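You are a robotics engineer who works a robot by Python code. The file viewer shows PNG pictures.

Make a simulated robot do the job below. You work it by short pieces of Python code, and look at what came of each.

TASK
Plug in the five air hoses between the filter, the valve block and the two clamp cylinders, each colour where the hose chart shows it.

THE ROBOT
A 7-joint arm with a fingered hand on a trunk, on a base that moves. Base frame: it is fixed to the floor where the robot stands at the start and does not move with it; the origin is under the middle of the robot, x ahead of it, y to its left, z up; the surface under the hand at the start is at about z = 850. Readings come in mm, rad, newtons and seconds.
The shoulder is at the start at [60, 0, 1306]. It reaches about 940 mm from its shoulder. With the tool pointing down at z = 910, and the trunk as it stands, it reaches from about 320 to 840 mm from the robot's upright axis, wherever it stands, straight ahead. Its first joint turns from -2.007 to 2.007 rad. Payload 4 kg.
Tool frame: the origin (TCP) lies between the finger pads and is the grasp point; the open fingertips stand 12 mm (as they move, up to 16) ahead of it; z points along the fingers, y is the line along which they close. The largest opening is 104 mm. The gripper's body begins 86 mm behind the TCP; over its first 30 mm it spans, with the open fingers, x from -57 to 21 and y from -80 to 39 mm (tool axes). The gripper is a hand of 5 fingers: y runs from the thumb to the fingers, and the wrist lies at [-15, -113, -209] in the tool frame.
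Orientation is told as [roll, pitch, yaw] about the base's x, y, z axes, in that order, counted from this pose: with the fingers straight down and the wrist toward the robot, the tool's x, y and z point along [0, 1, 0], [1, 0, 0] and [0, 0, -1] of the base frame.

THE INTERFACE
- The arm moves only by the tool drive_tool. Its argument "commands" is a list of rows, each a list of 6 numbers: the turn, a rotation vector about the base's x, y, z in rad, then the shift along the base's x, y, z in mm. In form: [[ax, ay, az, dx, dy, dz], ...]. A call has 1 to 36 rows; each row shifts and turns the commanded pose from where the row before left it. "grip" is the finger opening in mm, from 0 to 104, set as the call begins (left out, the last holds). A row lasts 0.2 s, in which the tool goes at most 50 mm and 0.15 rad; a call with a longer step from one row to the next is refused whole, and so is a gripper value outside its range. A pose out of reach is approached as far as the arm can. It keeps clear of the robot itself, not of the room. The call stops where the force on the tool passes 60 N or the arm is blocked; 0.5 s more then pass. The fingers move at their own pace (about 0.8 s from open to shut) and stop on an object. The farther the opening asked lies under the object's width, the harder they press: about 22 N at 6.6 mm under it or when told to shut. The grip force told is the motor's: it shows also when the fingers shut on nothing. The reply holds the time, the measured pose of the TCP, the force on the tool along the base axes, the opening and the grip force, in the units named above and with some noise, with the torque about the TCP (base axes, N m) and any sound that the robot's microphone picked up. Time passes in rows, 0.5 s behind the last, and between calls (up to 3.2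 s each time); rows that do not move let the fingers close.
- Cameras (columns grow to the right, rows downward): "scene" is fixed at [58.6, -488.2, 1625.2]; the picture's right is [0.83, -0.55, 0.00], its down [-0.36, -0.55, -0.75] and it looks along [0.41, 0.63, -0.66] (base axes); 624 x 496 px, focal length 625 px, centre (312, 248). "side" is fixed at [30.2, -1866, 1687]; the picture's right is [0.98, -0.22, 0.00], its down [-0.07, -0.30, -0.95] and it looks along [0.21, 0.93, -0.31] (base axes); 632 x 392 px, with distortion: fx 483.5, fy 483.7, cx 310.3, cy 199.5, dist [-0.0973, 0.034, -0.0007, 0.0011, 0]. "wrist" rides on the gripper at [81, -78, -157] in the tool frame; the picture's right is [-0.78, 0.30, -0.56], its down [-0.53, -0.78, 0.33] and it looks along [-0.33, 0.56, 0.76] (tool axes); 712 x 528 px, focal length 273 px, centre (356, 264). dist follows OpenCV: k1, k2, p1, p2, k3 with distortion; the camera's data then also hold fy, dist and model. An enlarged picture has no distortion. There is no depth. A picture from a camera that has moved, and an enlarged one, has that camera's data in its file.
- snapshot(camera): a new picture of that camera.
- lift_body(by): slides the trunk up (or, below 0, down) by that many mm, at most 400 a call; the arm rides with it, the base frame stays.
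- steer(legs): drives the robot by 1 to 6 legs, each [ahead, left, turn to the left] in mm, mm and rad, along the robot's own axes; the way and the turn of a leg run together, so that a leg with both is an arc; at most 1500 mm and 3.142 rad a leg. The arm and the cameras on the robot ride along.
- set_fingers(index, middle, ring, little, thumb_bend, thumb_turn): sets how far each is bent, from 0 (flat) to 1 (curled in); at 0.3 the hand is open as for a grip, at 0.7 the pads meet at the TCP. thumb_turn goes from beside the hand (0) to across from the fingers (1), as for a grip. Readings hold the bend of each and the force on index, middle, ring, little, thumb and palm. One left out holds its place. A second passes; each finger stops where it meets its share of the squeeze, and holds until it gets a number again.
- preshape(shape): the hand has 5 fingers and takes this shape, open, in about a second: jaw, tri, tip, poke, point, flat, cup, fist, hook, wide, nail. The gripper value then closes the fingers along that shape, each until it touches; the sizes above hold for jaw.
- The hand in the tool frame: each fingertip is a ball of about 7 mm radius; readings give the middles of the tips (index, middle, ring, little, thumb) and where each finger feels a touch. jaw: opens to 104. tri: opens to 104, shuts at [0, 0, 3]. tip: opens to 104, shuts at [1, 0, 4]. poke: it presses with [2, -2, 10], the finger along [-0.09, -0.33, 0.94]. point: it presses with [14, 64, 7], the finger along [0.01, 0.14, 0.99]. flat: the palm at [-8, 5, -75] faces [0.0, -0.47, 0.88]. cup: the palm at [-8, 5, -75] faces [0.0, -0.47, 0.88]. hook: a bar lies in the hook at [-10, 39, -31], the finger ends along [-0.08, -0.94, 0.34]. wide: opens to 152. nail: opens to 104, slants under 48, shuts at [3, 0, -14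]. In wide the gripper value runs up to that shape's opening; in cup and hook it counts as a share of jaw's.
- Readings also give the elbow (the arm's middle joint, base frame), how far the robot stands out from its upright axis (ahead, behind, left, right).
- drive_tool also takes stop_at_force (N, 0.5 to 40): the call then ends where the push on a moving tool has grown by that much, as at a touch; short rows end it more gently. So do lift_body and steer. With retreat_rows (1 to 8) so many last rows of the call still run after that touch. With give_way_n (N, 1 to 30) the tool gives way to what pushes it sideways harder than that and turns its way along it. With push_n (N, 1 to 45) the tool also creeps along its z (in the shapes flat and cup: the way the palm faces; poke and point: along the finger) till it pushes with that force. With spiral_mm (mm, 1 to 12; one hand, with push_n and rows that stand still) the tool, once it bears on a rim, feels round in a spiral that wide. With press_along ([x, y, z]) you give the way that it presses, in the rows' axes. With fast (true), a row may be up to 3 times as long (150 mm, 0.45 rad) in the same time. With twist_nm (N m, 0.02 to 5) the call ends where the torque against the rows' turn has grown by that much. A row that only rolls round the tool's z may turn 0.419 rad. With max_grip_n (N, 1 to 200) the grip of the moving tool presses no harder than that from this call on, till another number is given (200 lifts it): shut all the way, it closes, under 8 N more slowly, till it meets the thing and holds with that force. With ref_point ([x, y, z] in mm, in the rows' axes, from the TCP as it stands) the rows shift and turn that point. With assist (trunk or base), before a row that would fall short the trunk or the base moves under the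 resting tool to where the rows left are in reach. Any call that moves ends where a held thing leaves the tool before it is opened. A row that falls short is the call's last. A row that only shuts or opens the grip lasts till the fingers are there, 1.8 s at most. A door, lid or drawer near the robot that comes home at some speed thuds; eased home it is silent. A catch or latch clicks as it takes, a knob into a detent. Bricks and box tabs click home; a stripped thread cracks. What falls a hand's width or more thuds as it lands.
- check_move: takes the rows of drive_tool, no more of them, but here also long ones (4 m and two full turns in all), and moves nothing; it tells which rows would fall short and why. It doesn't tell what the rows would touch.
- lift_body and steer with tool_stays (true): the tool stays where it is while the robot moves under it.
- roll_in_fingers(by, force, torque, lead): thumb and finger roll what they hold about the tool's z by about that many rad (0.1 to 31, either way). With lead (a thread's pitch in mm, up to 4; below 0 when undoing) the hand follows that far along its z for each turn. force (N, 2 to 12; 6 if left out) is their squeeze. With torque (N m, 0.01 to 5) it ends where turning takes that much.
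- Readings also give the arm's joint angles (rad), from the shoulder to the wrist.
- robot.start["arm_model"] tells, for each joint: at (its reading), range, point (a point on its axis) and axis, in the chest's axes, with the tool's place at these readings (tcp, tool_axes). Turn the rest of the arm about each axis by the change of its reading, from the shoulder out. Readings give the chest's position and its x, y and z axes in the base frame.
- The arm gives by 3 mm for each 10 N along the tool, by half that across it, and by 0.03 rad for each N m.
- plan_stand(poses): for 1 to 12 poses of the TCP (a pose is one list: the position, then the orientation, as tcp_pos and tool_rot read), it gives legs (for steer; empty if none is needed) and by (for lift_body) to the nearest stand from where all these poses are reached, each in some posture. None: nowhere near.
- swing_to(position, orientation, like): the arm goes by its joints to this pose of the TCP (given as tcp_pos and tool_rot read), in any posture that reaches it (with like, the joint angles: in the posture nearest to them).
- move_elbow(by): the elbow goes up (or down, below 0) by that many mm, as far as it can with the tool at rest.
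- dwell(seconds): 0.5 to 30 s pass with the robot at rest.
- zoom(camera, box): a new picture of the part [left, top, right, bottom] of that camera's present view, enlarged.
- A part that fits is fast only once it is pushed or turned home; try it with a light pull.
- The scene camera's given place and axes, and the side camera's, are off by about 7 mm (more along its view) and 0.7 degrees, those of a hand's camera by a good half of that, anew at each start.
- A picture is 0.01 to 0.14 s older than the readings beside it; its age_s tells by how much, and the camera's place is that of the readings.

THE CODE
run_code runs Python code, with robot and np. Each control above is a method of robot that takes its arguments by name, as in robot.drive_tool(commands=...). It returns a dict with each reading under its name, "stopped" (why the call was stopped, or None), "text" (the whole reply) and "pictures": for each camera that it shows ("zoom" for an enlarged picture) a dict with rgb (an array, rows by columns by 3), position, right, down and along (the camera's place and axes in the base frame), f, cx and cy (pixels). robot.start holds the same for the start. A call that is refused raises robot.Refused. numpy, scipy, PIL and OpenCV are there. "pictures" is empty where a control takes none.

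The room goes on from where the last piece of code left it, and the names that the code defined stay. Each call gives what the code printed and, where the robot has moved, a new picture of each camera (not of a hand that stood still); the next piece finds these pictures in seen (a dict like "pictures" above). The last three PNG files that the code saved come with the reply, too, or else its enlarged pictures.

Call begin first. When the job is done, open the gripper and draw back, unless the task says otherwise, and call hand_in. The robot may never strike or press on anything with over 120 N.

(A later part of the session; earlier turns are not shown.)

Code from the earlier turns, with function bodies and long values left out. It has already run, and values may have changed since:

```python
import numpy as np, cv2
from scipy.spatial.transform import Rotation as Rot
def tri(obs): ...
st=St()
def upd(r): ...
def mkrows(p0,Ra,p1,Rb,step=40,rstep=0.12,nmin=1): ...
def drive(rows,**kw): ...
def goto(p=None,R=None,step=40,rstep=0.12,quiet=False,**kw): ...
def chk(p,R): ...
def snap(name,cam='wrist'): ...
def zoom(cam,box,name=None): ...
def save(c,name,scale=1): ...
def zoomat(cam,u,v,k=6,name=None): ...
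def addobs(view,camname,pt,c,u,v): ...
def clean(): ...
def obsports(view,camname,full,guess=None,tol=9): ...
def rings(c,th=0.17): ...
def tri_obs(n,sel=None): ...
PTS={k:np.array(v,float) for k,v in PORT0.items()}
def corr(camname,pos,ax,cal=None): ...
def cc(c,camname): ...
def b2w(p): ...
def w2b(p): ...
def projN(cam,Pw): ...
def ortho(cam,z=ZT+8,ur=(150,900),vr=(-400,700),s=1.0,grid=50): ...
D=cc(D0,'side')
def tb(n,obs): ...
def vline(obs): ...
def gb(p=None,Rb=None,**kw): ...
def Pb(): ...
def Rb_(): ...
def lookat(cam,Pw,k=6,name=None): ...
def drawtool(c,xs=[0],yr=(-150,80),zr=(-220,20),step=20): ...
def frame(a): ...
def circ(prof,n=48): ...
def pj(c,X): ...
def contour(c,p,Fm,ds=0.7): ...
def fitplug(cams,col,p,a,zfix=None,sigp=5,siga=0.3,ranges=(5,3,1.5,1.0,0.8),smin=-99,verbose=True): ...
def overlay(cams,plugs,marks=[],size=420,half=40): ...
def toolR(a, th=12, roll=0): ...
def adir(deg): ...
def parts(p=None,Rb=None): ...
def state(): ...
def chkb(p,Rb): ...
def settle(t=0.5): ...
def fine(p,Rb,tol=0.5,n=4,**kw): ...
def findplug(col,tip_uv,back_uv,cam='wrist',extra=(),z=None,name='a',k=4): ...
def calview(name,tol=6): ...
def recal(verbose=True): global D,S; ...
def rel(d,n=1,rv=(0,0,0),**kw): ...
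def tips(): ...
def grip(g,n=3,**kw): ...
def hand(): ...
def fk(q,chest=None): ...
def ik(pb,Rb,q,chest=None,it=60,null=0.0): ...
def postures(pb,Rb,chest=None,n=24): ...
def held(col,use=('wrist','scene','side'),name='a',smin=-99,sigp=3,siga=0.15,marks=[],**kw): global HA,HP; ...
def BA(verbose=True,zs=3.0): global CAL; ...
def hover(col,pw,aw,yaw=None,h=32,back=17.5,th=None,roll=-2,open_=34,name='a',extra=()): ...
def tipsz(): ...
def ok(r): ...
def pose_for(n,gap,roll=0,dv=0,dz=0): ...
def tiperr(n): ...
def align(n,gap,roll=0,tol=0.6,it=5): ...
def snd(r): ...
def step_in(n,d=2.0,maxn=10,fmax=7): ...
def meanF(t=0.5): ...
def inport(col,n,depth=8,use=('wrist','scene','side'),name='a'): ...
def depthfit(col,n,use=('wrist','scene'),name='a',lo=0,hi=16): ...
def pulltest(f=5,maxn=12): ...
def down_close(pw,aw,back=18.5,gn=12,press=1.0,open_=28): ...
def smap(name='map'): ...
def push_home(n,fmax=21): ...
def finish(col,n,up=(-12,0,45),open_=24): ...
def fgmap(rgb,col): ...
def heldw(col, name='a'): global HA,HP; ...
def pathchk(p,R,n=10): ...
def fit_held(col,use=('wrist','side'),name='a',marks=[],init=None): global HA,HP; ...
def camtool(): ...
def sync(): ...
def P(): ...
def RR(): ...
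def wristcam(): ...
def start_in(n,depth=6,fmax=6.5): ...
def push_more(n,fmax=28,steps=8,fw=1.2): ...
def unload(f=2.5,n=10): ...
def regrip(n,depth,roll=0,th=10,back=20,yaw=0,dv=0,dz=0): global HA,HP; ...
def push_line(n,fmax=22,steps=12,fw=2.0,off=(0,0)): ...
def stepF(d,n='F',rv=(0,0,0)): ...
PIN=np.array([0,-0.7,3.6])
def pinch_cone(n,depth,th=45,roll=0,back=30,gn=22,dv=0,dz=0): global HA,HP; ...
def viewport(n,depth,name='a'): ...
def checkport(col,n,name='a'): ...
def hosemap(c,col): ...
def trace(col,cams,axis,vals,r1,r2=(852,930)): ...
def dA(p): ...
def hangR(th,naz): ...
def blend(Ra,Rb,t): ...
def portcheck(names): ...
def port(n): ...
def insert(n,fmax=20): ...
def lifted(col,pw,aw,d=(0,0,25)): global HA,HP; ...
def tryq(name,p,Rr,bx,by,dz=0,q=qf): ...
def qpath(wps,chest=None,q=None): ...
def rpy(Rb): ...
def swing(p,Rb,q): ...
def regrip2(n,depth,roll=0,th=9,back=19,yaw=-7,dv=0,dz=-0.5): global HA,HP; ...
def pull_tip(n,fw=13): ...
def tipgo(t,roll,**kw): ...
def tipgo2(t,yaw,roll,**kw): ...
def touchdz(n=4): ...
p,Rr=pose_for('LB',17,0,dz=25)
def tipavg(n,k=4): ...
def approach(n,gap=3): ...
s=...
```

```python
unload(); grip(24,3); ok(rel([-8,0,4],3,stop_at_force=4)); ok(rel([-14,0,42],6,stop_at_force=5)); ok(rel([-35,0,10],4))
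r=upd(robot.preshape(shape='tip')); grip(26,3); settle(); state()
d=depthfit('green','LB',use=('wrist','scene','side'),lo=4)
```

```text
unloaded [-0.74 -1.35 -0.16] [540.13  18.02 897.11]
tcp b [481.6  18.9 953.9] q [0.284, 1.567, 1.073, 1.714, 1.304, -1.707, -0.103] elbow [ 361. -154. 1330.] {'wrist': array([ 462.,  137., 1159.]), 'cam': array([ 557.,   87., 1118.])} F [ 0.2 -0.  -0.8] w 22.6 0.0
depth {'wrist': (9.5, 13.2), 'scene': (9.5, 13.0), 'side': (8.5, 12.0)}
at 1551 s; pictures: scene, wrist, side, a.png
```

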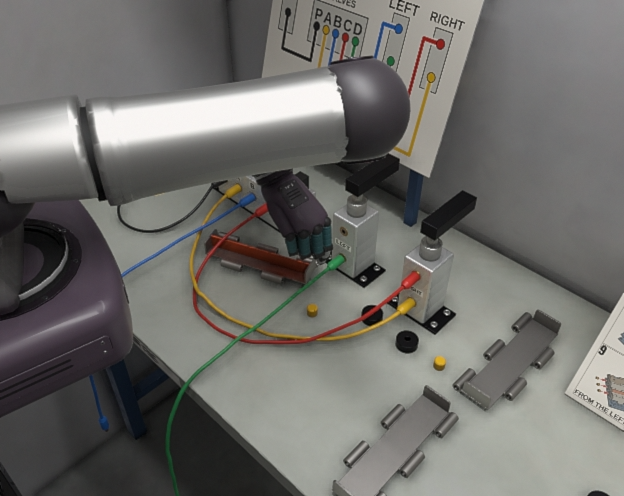

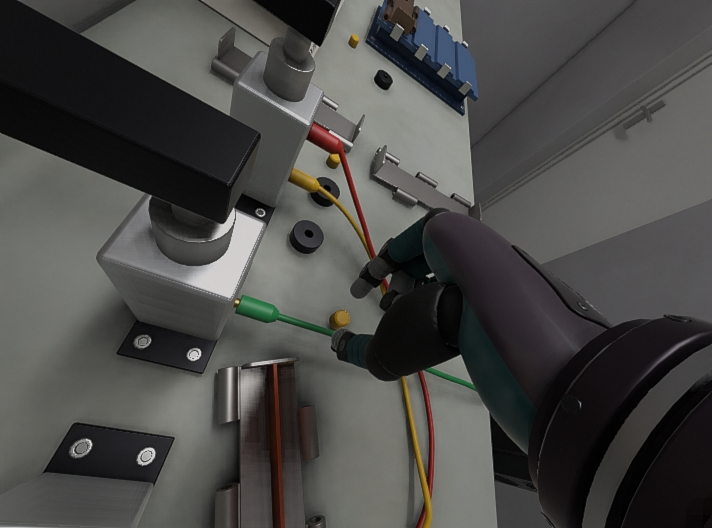

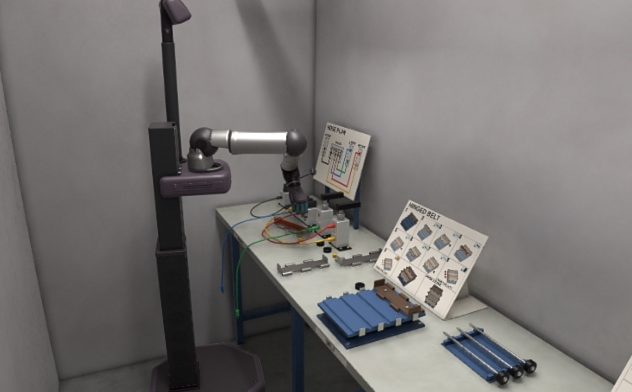

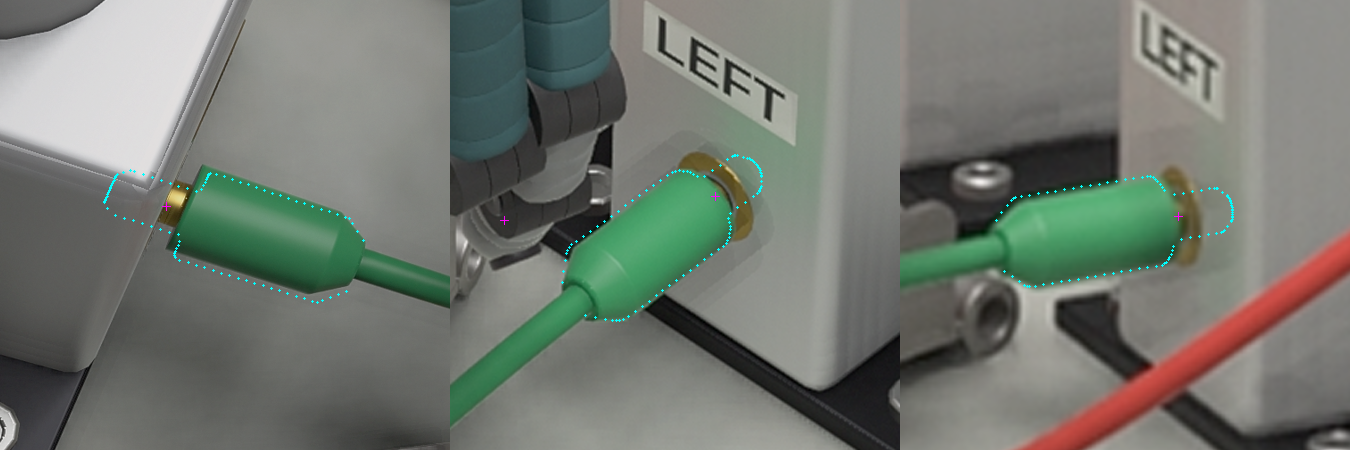

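```python
def cone_home(n,depth,th=38,roll=0,dv=0,dz=0,fmax=28):
    pinch_cone(n,depth,th=th,roll=roll,back=29.5,dv=dv,dz=dz)
    s=False
    for i in range(16):
        pin=Pb()+Rb_()@PIN; e=pin-port(n)-[0,dv,dz]
        F,s=stepF([1.8,np.clip(-0.3*e[1],-.5,.5),np.clip(-0.3*e[2],-.5,.5)],n)
        if s or -F[0]>fmax or st.r['stopped'] or st.r['fingertips'][4][0]<-6: break
    print('snap',s); hand(); viewport(n,13.5 if s else depth); return s
cone_home('LB',9.3,dv=-0.4)
```

```text
pinch err [-0.09  0.27  0.71] [array([522.2,  -0.4, 889.5]), array([483.4,  21.4, 924.2]), array([520.8,  39.5, 890.5])] [ 0.35 -0.23  0.2 ]
w 3.3 g 5.5 ff [6.5, 0.1, 0.1, 0.1, 5.7, 0.0] tips [[1.1, 9.8, 4.6], [-8.3, -3.5, -51.8], [-0.1, -11.5, 3.2]] touch [[2.9, 6.1, 6.8], None, None, None, [2.0, -5.9, 5.5]] []
[-2.4  -0.28  0.6 ] [-0.02  0.   -0.03]
 d [ 1.8 -0.1 -0.2] [ 9.12 -0.25 -0.42] F [-5.1 -0.7  0.8] T [-0.02  0.   -0.05] w 3.1 [8.2, 0.0, 6.0] tipx [1.1, -9.6, -1.2]  
 d [ 1.8  0.  -0.1] [ 9.35 -0.82 -1.98] F [-9.   0.4  1.6] T [ 0.01 -0.   -0.05] w 3.2 [9.6, 0.0, 7.3] tipx [1.1, -9.6, -1.2]  
 d [1.8 0.2 0.3] [ 9.54 -0.97 -1.73] F [-9.9  0.1  0.9] T [ 0.05  0.02 -0.06] w 3.2 [9.5, 0.0, 7.2] tipx [1.1, -9.6, -1.2]  
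 d [1.8 0.2 0.2] [10.69 -1.26 -2.61] F [-12.9  -0.4   2.2] T [ 0.    0.   -0.07] w 3.1 [11.7, 0.1, 7.9] tipx [1.1, -9.6, -1.7]  
 d [1.8 0.3 0.5] [12.37 -0.01 -0.79] F [-13.8  -1.4   0.5] T [-0.    0.03 -0.08] w 3.1 [11.9, 0.1, 7.0] tipx [1.1, -9.6, -1.7]  
 d [ 1.8 -0.1 -0.1] [12.88 -0.53 -0.64] F [-14.9  -0.8   1.6] T [-0.02  0.02 -0.1 ] w 3.1 [12.2, 0.0, 7.9] tipx [1.1, -9.6, -1.7] {'heard': 'snap'} 
snap True
w 3.1 g 5.0 ff [12.2, 0.0, 0.0, 0.0, 7.9, 0.0] tips [[1.1, 9.8, 4.6], [-9.6, -3.6, -52.0], [-1.7, -11.5, 2.6]] touch [[3.0, 7.3, 6.5], None, None, None, [0.8, -6.1, 5.2]] ['heard: snap']
at 1565 s; pictures: scene, wrist, side, a.png
```

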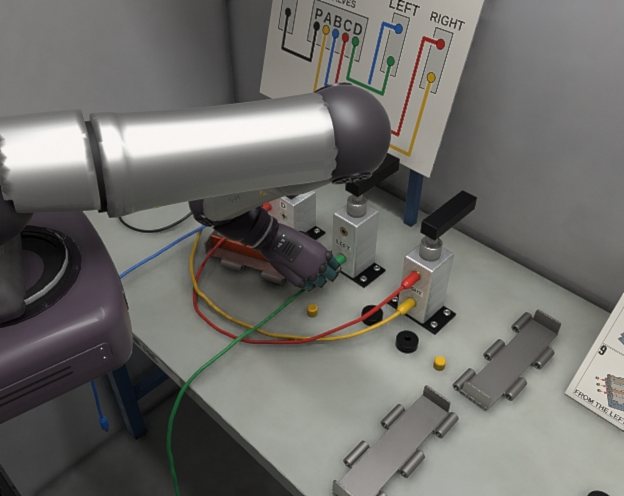

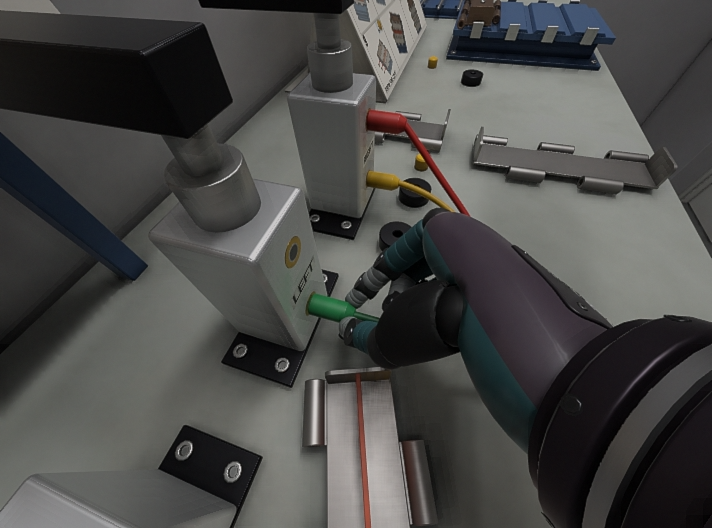

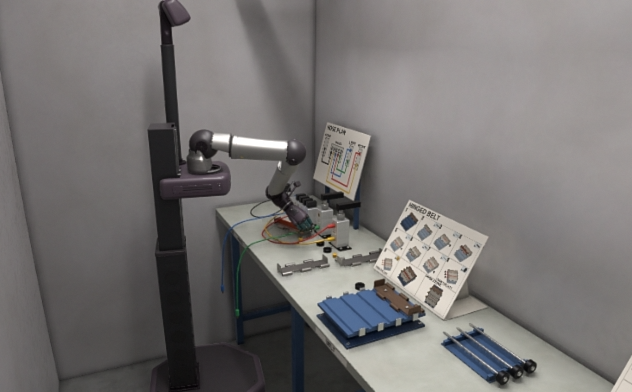

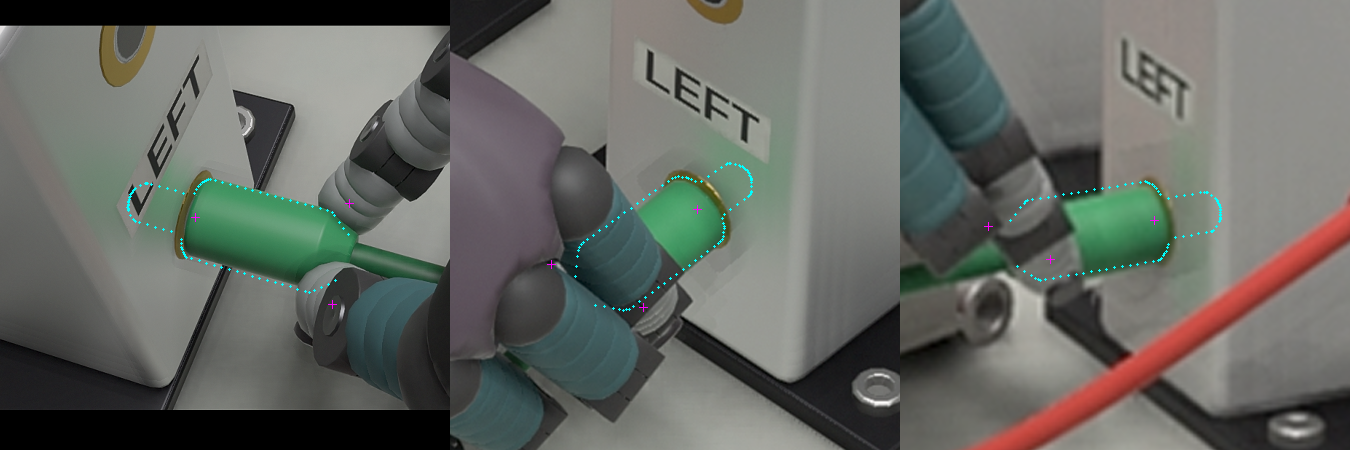

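```python
def pull_tri(col,n,th=14,back=20.5,roll=0):
    unload(); grip(26,3); ok(rel([-18,0,48],6,stop_at_force=5)); ok(rel([-20,0,5],3))
    upd(robot.preshape(shape='tri')); grip(24,3)
    R=toolR(adir(-5),th,roll); p=port(n)+[-0.5-back,0,-0.8]-R@np.array([0,-1.0,3.4])
    ok(gb(p+[-14,0,40],R,step=10,quiet=True,stop_at_force=5))
    regrip2(n,13.5,back=back,dz=-0.8,th=th,yaw=-5,roll=roll)
    finish(col,n,up=(-16,0,45)); ok(rel([-45,0,30],6)); settle(); checkport(col,n)
pull_tri('green','LB')
```

```text
unloaded [-2.19 -0.58  0.3 ] [522.02  17.51 894.18]
regrip err [ 1.48 -1.46 -1.98] [array([539.6,   0.4, 892.6]), array([523.4,   1.9, 890. ]), array([534.7,  40.1, 892.7])]
w 11.0 g 21.9 ff [7.4, 10.6, 0.0, 0.1, 18.3, 0.0] tips [[9.2, 10.5, 2.8], [-8.3, 10.6, 3.3], [0.6, -12.3, 2.6]] touch [[7.7, 7.0, 4.6], [-5.6, 6.4, 4.3], None, None, [0.0, -8.2, 4.3]] []
[-1.11  1.49  2.35] [0.02, 0.02, 0.01]
 pull [533.47  19.62 895.39] [1.7 0.6 1.1] [] 
 pull [532.49  19.83 896.03] [3.4 0.6 2. ] [] 
 pull [530.75  20.26 895.4 ] [4.1 0.6 3.2] [] 
 pull [530.3   20.25 895.17] [4.4 0.1 2. ] [] 
 pull [530.62  19.6  895.31] [4.8 0.7 2.4] []
at 1601 s; pictures: scene, wrist, side, a.png
```

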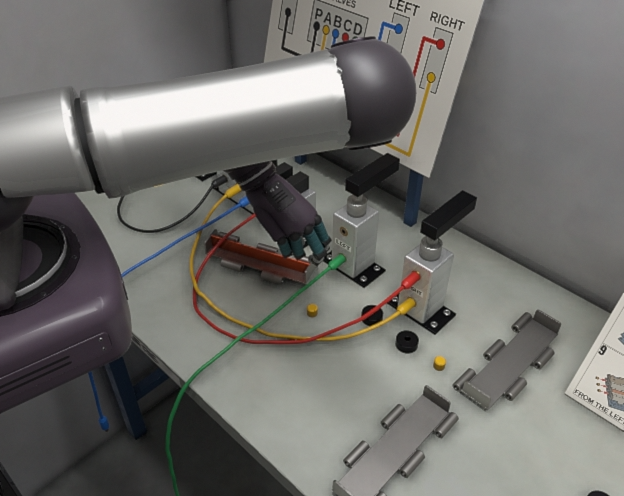

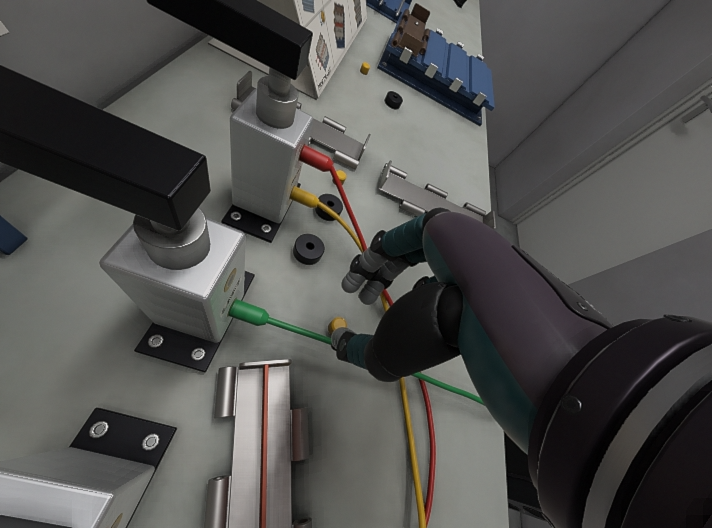

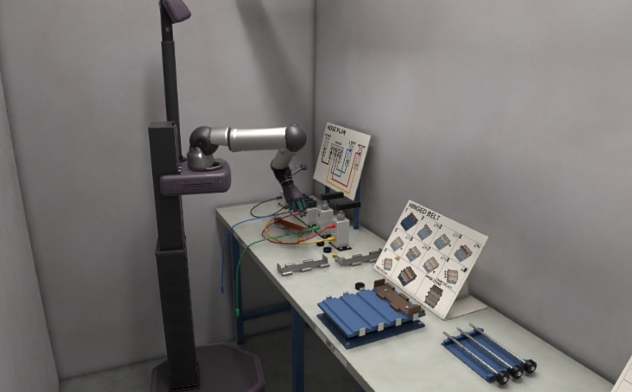

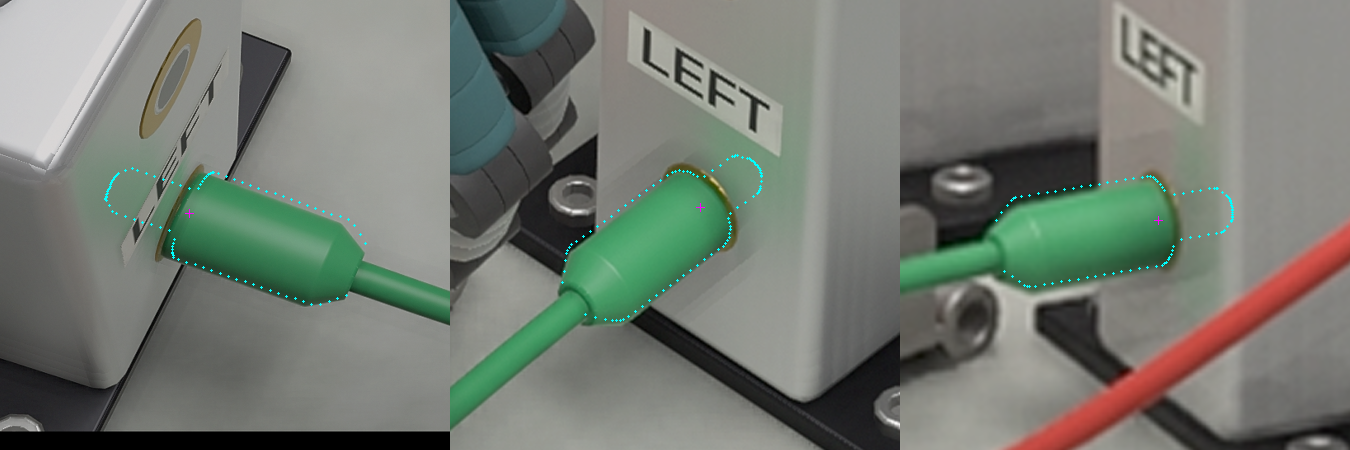

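```python
ok(gb([400,40,1080],toolR(adir(45),8),step=25,quiet=True,stop_at_force=8)); state()
qh=np.array([-1.0,1.4,0.2,1.8,0.6,-1.5,-1.5])
for name,g in (('green',np.array([175,25,540.])),('blue',np.array([175,265,560.]))):
    for bu,bv in ((-300,0),(-300,-150),(-260,-300)):
        bx,by,_=b2w([bu,bv,0]); print(name,bu,bv)
        for naz in (150,180):
            R=hangR(8,naz); tryq(str(naz),g,R,bx,by,dz=-420,q=qh); tryq(' pre',g-90*R[:,2],R,bx,by,dz=-420,q=qh)
```

```text
tcp b [ 399.2   42.  1079.4] q [0.525, 1.143, 1.173, 2.405, 1.059, -1.443, -0.529] elbow [ 289. -202. 1474.] {'wrist': array([ 288.,   92., 1284.]), 'cam': array([ 385.,  139., 1246.])} F [ 0.3 -0.8  0.2] w 24.9 0.0
green -300 0
   150 ok [-1.36  1.8  -0.51  2.08  0.84 -1.47 -0.59] elbow [-104.  299.  803.] margin 0.53
    pre ok [-1.48  1.68 -0.27  2.2   1.02 -1.57 -0.71] elbow [-139.  320.  846.] margin 0.44
   180 ok [ 0.72  1.61  0.41  2.01 -1.34 -1.1  -2.03] elbow [ -34. -293.  868.] margin 0.64
    pre ok [-1.67  2.31 -0.48  2.19  1.05 -1.92 -0.11] elbow [-213.  245.  648.] margin 0.09
green -300 -150
   150 ok [-1.32  1.49 -0.24  1.93  0.89 -1.43 -1.12] elbow [-89. 150. 911.] margin 0.58
    pre ok [-1.44  1.42 -0.06  1.97  1.06 -1.53 -1.23] elbow [-126.  163.  935.] margin 0.48
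   180 ok [-1.06  1.58 -0.35  2.01  0.15 -1.85 -1.06] elbow [-11.  99. 879.] margin 0.16
    pre ok [-1.62  1.77 -0.4   2.19  0.73 -1.8  -0.65] elbow [-188.  176.  815.] margin 0.21
green -260 -300
   150 ok [-1.37  1.43  0.02  1.64  1.04 -1.44 -1.56] elbow [-63.   4. 933.] margin 0.57
    pre ok [-1.48  1.41  0.15  1.61  1.17 -1.55 -1.66] elbow [-100.   17.  940.] margin 0.46
   180 ok [-1.28  1.45 -0.13  1.88  0.38 -1.59 -1.29] elbow [-36.  -8. 924.] margin 0.42
    pre ok [-1.47  1.44 -0.04  2.02  0.6  -1.7  -1.28] elbow [-98.  18. 929.] margin 0.31
blue -300 0
   150 ok [-1.3   1.37 -0.1   1.79  0.94 -1.4  -1.41] elbow [-85. 292. 952.] margin 0.61
    pre ok [-1.42  1.33  0.05  1.8   1.09 -1.5  -1.52] elbow [-122.  305.  966.] margin 0.51
   180 ok [-1.2   1.44 -0.27  1.97  0.26 -1.63 -1.16] elbow [-52. 277. 930.] margin 0.37
    pre ok [-1.47  1.45 -0.23  2.14  0.54 -1.72 -1.06] elbow [-136.  318.  924.] margin 0.28
blue -300 -150
   150 ok [-1.31  1.43  0.09  1.35  1.03 -1.35 -1.84] elbow [-86. 147. 931.] margin 0.64
    pre ok [-1.42  1.43  0.2   1.3   1.12 -1.46 -1.94] elbow [-121.  162.  931.] margin 0.53
   180 ok [-1.14  1.37  0.05  1.67  0.3  -1.38 -1.57] elbow [-36. 112. 952.] margin 0.63
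    pre ok [-1.3   1.34  0.11  1.82  0.47 -1.52 -1.58] elbow [-84. 139. 964.] margin 0.49
blue -260 -300
   150 ok [-1.42  1.69  0.33  0.67  1.05 -1.34 -2.32] elbow [-80.  12. 841.] margin 0.53
    pre ok [-1.56  1.79  0.52  0.43  0.99 -1.43 -2.49] elbow [-128.   21.  808.] margin 0.39
   180 ok [-1.24  1.49  0.28  1.25  0.45 -1.2  -1.92] elbow [-23. -14. 912.] margin 0.71
    pre ok [-1.34  1.45  0.37  1.37  0.54 -1.36 -1.97] elbow [-54.   1. 926.] margin 0.62
at 1606 s; pictures: scene, wrist, side
```

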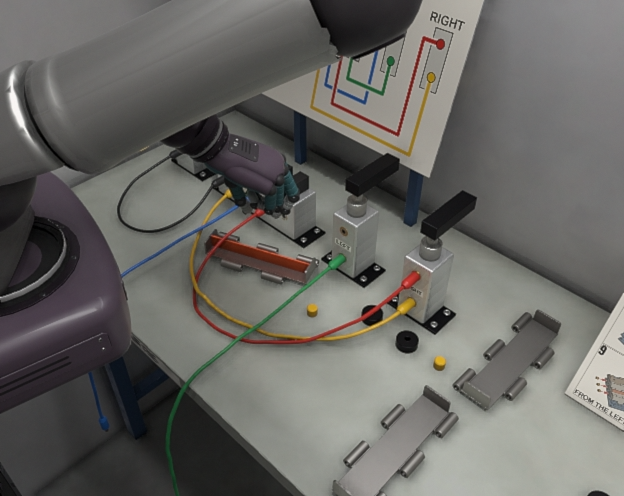

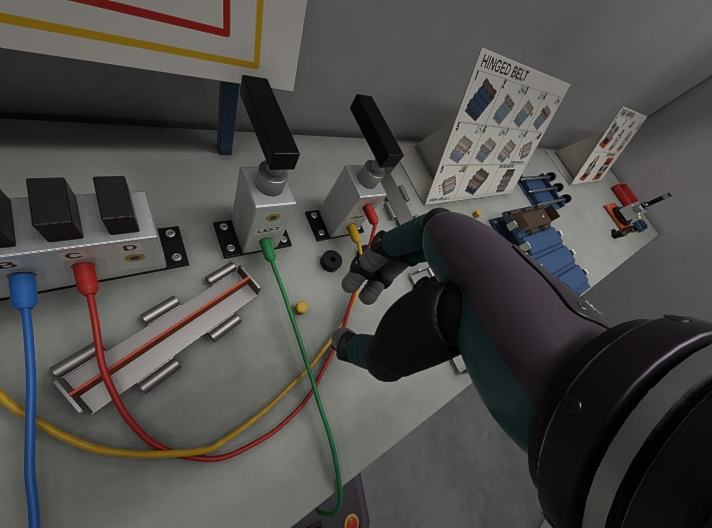

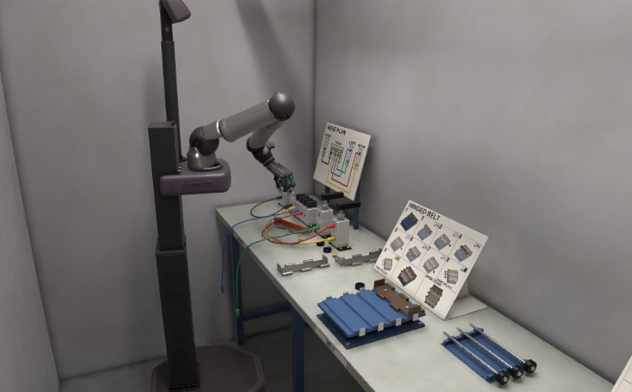

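```python
def goto_base(bu,bv,**kw):
    x,y,h=st.r['robot x, y, heading']; t=b2w([bu,bv,0]); d=Rot.from_rotvec([0,0,-h]).apply(t-[x,y,0])
    r=upd(robot.steer(legs=[[float(d[0]),float(d[1]),float(-h) if abs(h)>0.02 else 0.]],**kw)); print('base',r['stopped'],w2b([*r['robot x, y, heading'][:2],0]).round(0),r['robot x, y, heading'][2],snd(r)); ok(r); return r
goto_base(-280,20)
p,Rr=[80,200,1060],toolR(adir(100),5); pathchk(p,Rr)
ok(gb(p,Rr,step=25,quiet=True,stop_at_force=8)); state()
goto_base(-280,-280)
r=upd(robot.lift_body(by=-400)); print(r['stopped']); settle(); state()
```

```text
base None [-281.   27.    0.] -0.003 []
max wrist [  13.  148. 1284.] max cam [ 111.  252. 1246.] min z 1267.0 1223.0 every row is in reach
tcp b [  75.3  200.6 1060.6] q [0.227, 1.176, 1.11, 2.428, 0.768, -1.14, -0.998] elbow [  68. -127. 1466.] {'wrist': array([ -30.,  148., 1267.]), 'cam': array([ -13.,  253., 1224.])} F [ 0.4 -0.1  1.2] w 24.9 0.1
base None [-285. -279.    0.] -0.003 []
None
tcp b [  77.5 -102.6  660.7] q [0.223, 1.183, 1.101, 2.426, 0.757, -1.143, -0.993] elbow [  68. -430. 1066.] {'wrist': array([ -28., -155.,  867.]), 'cam': array([-11., -50., 824.])} F [-0.1  0.3 -0.8] w 24.9 0.0
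at 1624 s; pictures: scene, wrist, side
```

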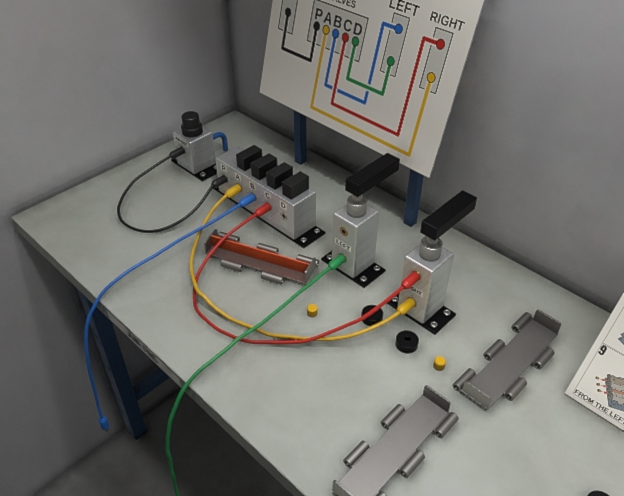

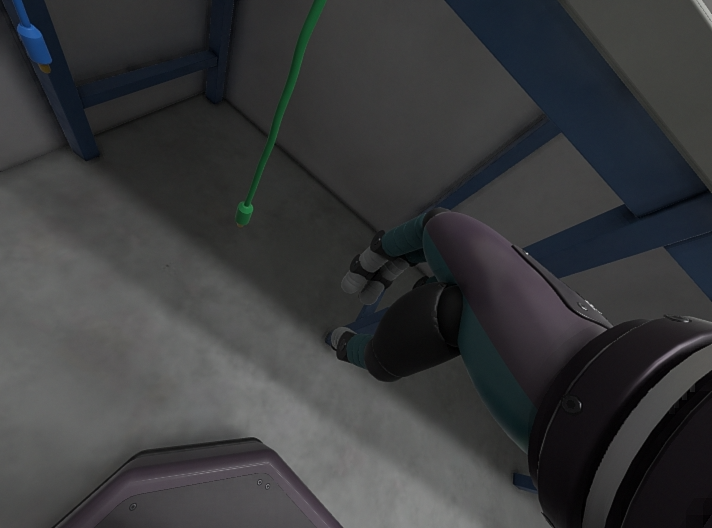

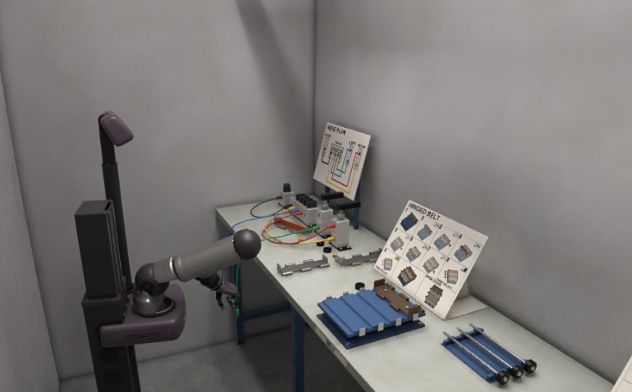

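```python
W=wristcam(); pg_,e=tri([(W,242,222),(D,237,315)]); print(w2b(pg_),e); ag_=np.array([0,0,-1.])
cams=[lookat('wrist',pg_,5),lookat('side',pg_)]
pg_,ag_=fitplug(cams,'green',pg_,ag_,sigp=12,ranges=(10,6,3,1.5,1.0,0.8))
save(overlay(cams,[(pg_,ag_)],[],size=450,half=45),'b')
def hangR2(ab,th,naz):
    a=np.array(ab,float); a/=np.linalg.norm(a); n=adir(naz); n=n-a*(n@a); n/=np.linalg.norm(n); t=np.radians(th)
    x=a*np.cos(t)+n*np.sin(t); z=-n*np.cos(t)+a*np.sin(t); return np.array([x,np.cross(z,x),z]).T
R=hangR2(w2b(ag_),8,165); pin=w2b(pg_)-18.5*w2b(ag_); g=pin-R@[0,-0.5,3.3]
mid=[60,-30,610]; qpath([(mid,blend(Rb_(),R,0.5)),(g-90*R[:,2],R),(g,R)]); pathchk(g-90*R[:,2],R)
```

```text
[153.04  27.86 526.78] [1.1, 1.1]
green bench p [156.94  30.97 524.14] axis [-0.01 -0.   -1.  ] n [94, 149] med 0.1
[60, -30, 610] e 0.000 [-1.07  1.12  0.33  2.2   0.9  -1.4  -0.83] elbow [ -16.  -53. 1084.] {'wrist': array([-130.,  -44.,  753.]), 'cam': array([-117.,   26.,  663.])}
[ 68.1   55.47 556.32] e 0.000 [-1.5   1.52  0.06  1.77  0.9  -1.59 -1.41] elbow [-124.   44.  948.] {'wrist': array([-159.,   -1.,  602.]), 'cam': array([-114.,   23.,  500.])}
[154.07  32.36 543.12] e 0.000 [-1.35  1.56 -0.07  1.71  0.73 -1.5  -1.35] elbow [-77.  27. 936.] {'wrist': array([-73., -24., 589.]), 'cam': array([-28.,  -0., 486.])}
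max wrist [-28.  -1. 867.] max cam [-11.  37. 824.] min z 602.0 500.0 every row is in reach
at 1624 s; pictures: scene, wrist, side, b.png
```

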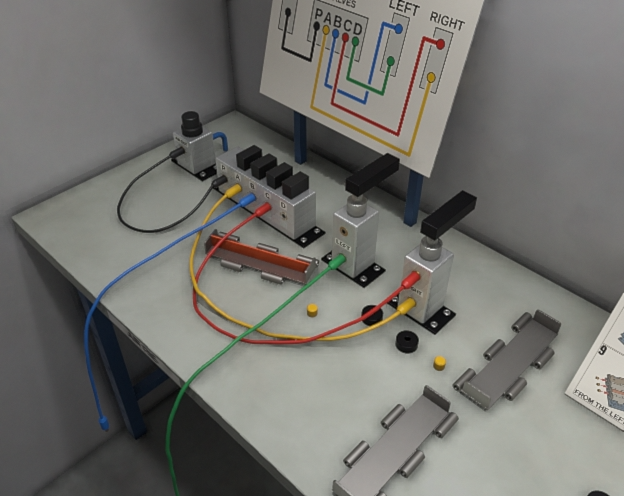

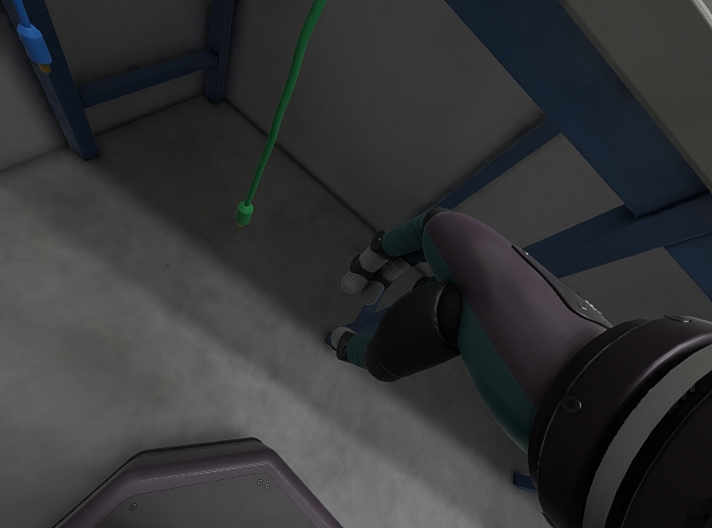

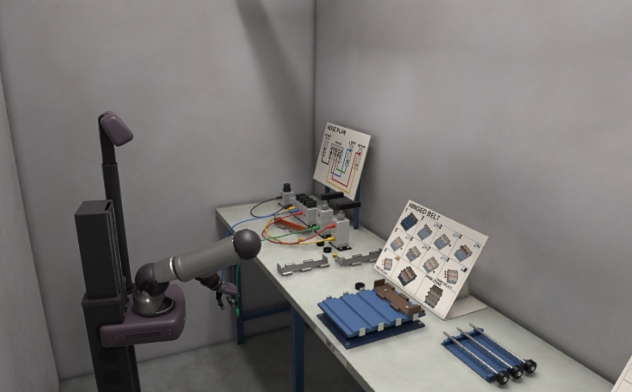

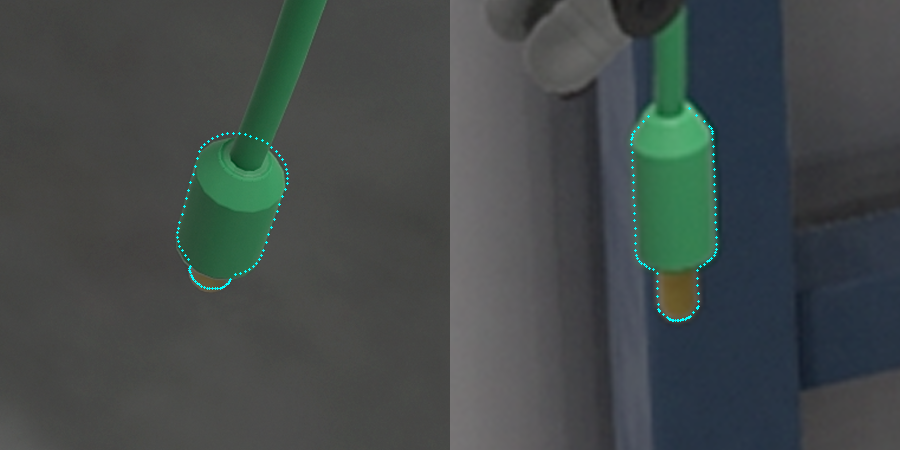

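```python
ok(gb(mid,blend(Rb_(),R,0.5),step=20,quiet=True,stop_at_force=8))
ok(gb(g-90*R[:,2],R,step=20,quiet=True,grip=36,stop_at_force=8)); state()
ok(gb(g-35*R[:,2],R,step=10,quiet=True,stop_at_force=5)); settle(); state()
cams=[lookat('wrist',pg_,4),lookat('side',pg_)]
pg_,ag_=fitplug(cams,'green',pg_,ag_,sigp=8,ranges=(6,3,1.5,1.0,0.8)); print('in tool',RR().T@(pg_-P()),RR().T@ag_)
save(overlay(cams,[(pg_,ag_)],tips(),size=550,half=55),'a')
```

```text
tcp b [ 74.7 -83.6 648.3] q [0.003, 1.211, 1.012, 2.402, 0.698, -1.321, -0.993] elbow [  96. -360. 1054.] {'wrist': array([ -51., -121.,  847.]), 'cam': array([-39., -22., 792.])} F [0.2 0.4 0.3] w 36.2 0.1
tcp b [ 74.7 -83.6 648.3] q [0.003, 1.211, 1.012, 2.402, 0.696, -1.321, -0.993] elbow [  96. -360. 1054.] {'wrist': array([ -51., -121.,  847.]), 'cam': array([-39., -22., 792.])} F [0.1 0.5 0.2] w 36.3 0.0
green bench p [157.33  32.19 523.79] axis [-0.01 -0.01 -1.  ] n [110, 148] med 0.08
in tool [ 96.62 100.49 127.77] [ 0.07 -0.1   0.99]
at 1628 s; pictures: scene, wrist, side, a.png
```

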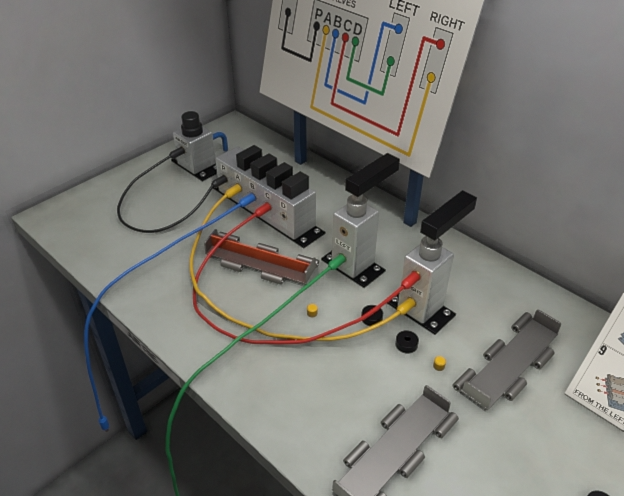

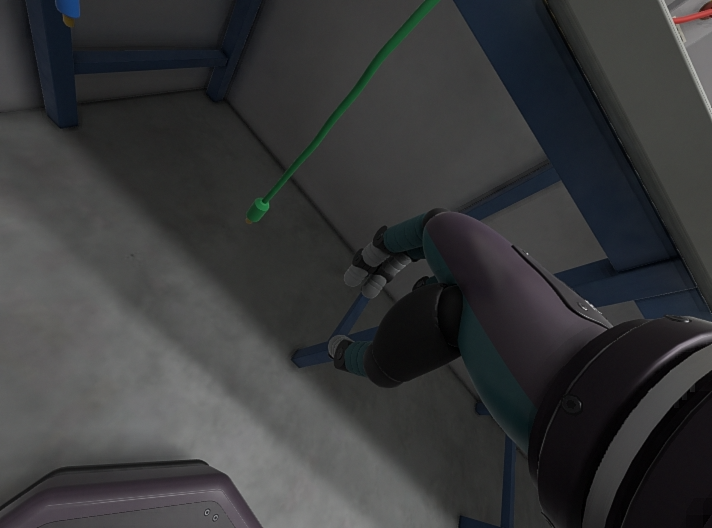

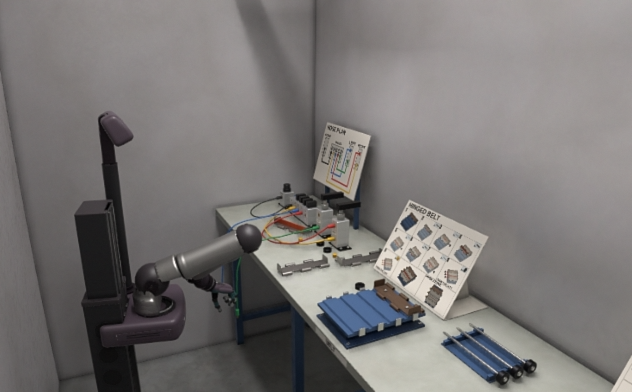

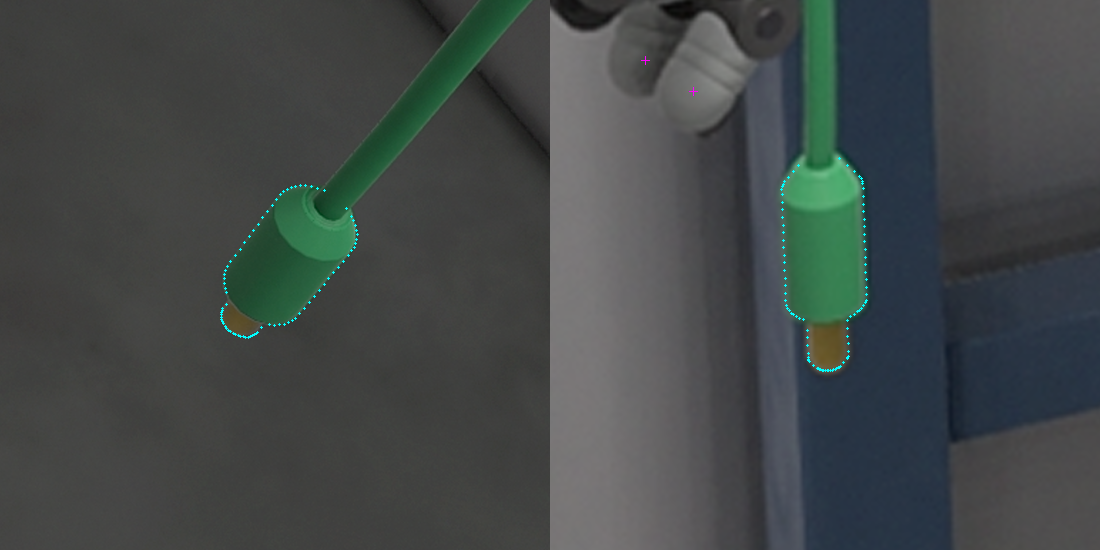

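```python
print(chkb(mid,blend(Rb_(),R,0.5)))
print(chkb([70,70,680],Rb_()))
def chkpath(wps):
    rows=[]; p0,Ra=Pb(),Rb_()
    for p,Rr in wps:
        rows.append([float(x) for x in np.r_[b2w(Rot.from_matrix(Rr@Ra.T).as_rotvec()),b2w(np.array(p,float)-p0)]]); p0,Ra=np.array(p,float),Rr
    return robot.check_move(commands=rows)['text'].split('fingertips')[0].strip()
print(chkpath([([70,70,680],Rb_()),([60,90,610],blend(Rb_(),R,0.5)),(g-90*R[:,2],R),(g,R)]))
```

```text
would fall short: row 1 (row 1: the arm would meet the robot's body; short by 67.0 mm and 0.803 rad; another posture of the arm reaches the last pose; with assist the robot looks for a place from which the rows are in reach)
every row is in reach
every row is in reach
at 1628 s; pictures: scene, wrist, side
```

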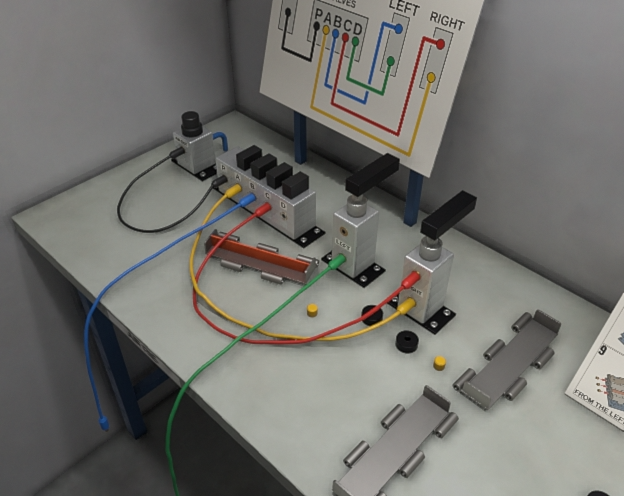

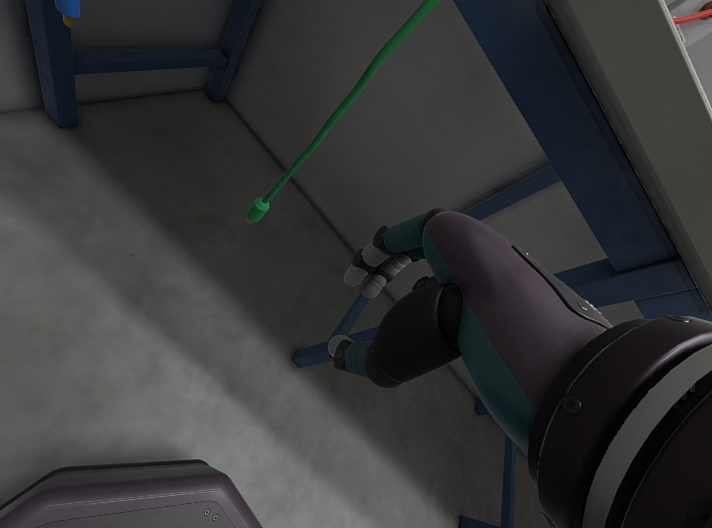

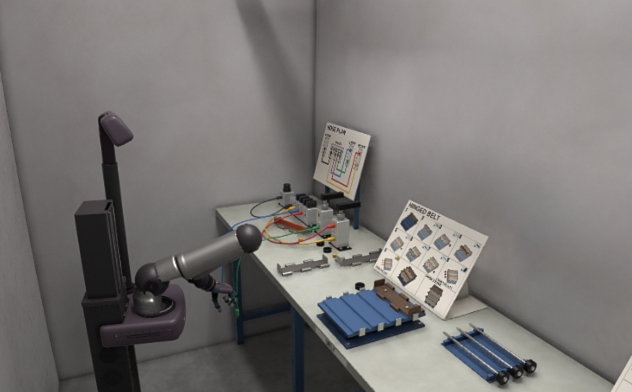

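```python
def go(p,Rr,**kw):
    kw.setdefault('quiet',True); r=gb(p,Rr,**kw); ok(r)
    e=np.linalg.norm(Pb()-np.array(p,float))
    if e>8: print('SHORT',e); state(); raise RuntimeError('short')
Rm=blend(Rb_(),R,0.5)
go([68,70,680],Rb_(),step=20,stop_at_force=8); go([60,90,610],Rm,step=20,stop_at_force=8)
go(g-90*R[:,2],R,step=20,stop_at_force=8); state()
pin=w2b(pg_)-18.5*w2b(ag_); g=pin-R@[0,-0.5,3.3]
go(g-35*R[:,2],R,step=10,stop_at_force=5); settle(); state()
cams=[lookat('wrist',pg_,4),lookat('side',pg_)]
pg_,ag_=fitplug(cams,'green',pg_,ag_,sigp=8,ranges=(6,3,1.5,1.0,0.8)); print('in tool',RR().T@(pg_-P()),RR().T@ag_)
save(overlay(cams,[(pg_,ag_)],tips(),size=550,half=55),'a')
```

```text
tcp b [ 68.1  53.8 555.4] q [-1.166, 1.618, 0.344, 1.756, 0.574, -1.827, -1.648] elbow [-21. -10. 925.] {'wrist': array([-158.,   -2.,  602.]), 'cam': array([-114.,   21.,  499.])} F [ 0.7 -0.9  0.5] w 36.3 0.0
tcp b [120.1  43.4 546.8] q [-1.1, 1.604, 0.253, 1.717, 0.51, -1.73, -1.627] elbow [ -4. -18. 925.] {'wrist': array([-107.,  -12.,  593.]), 'cam': array([-62.,  11., 490.])} F [-0.5  0.8 -0.6] w 36.3 0.2
green bench p [156.93  30.66 524.62] axis [-0.01 -0.   -1.  ] n [163, 150] med 0.08
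in tool [16.43 -2.45 41.68] [0.99 0.01 0.13]
at 1644 s; pictures: scene, wrist, side, a.png
```

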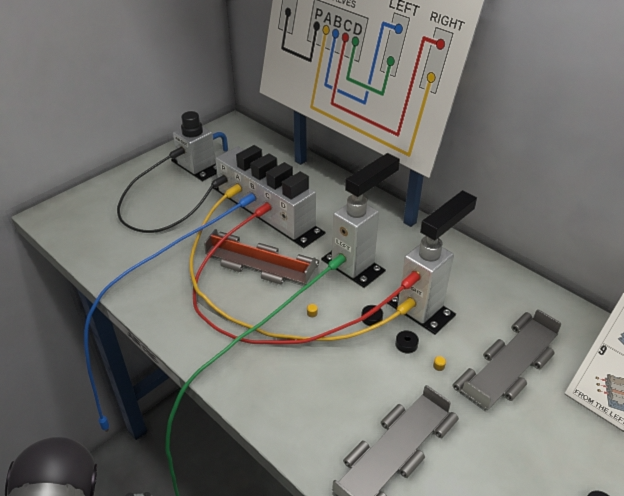

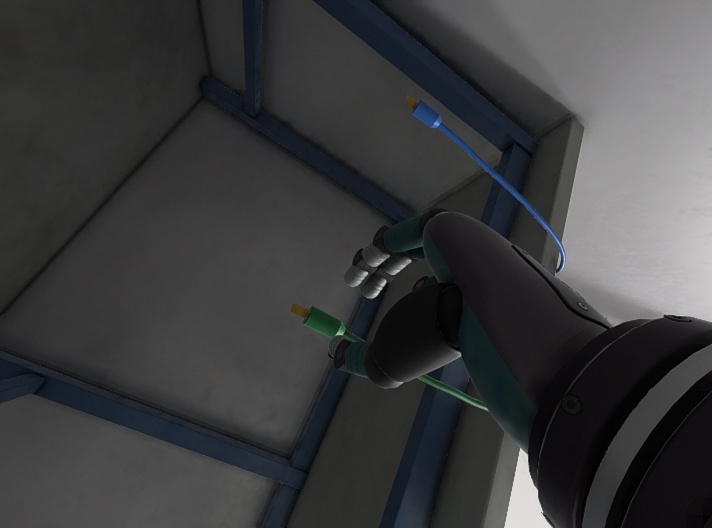

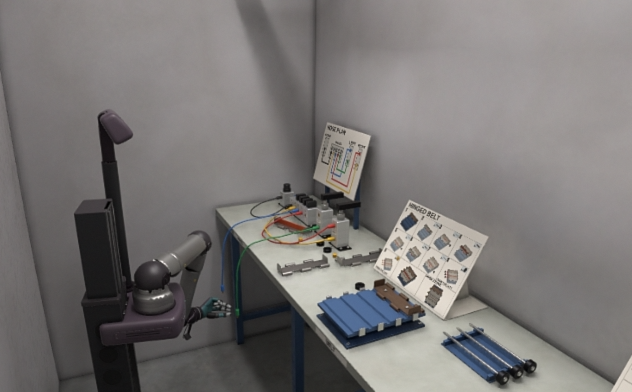

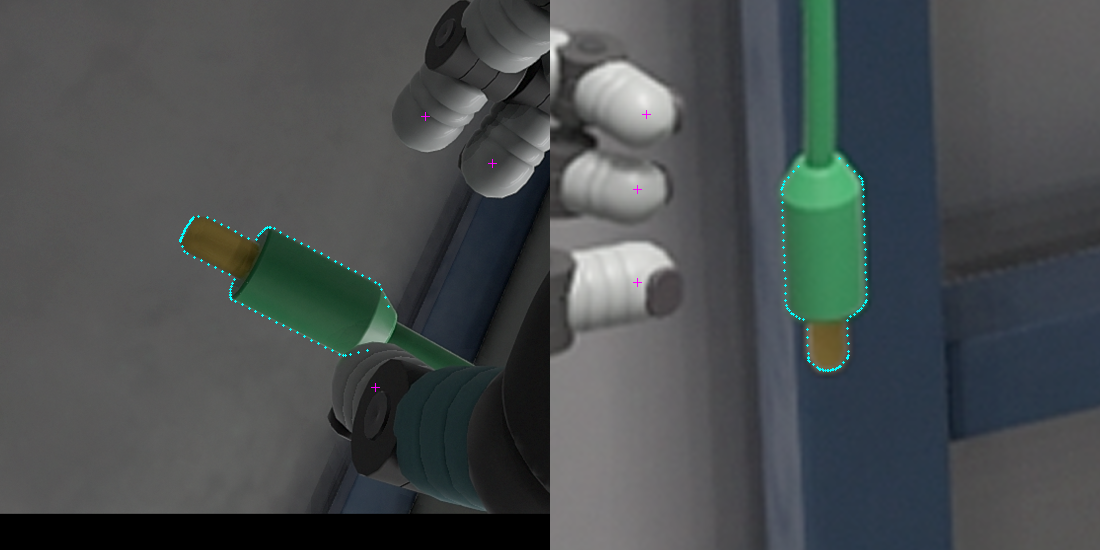

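```python
def hang_in(col,pw,aw,target=(18.3,-0.5,4.8),use=('wrist','side')):
    for i in range(3):
        e=RR().T@(pw-P())-target
        if i and np.linalg.norm(e)<1.0: break
        ok(rel(w2b(RR()@e),8 if i==0 else 1,**({'stop_at_force':4} if i==0 else {}))); settle(); upd(robot.dwell(seconds=0.5))
        cams=[lookat(k,pw,4 if k=='wrist' else 6) for k in use]
        pw,aw=fitplug(cams[:1],col,pw,aw,sigp=1.0,siga=0.02,ranges=(4,2,1.0,0.8),verbose=False)
        print('in tool',RR().T@(pw-P()),RR().T@aw)
    save(overlay(cams,[(pw,aw)],tips(),size=550,half=45),'a'); return pw,aw
pg2,ag2=hang_in('green',pg_,ag_)
```

```text
in tool [19.11  0.63  3.5 ] [0.99 0.02 0.14]
in tool [18.25 -0.58  4.98] [0.99 0.02 0.15]
at 1649 s; pictures: scene, wrist, side, a.png
```

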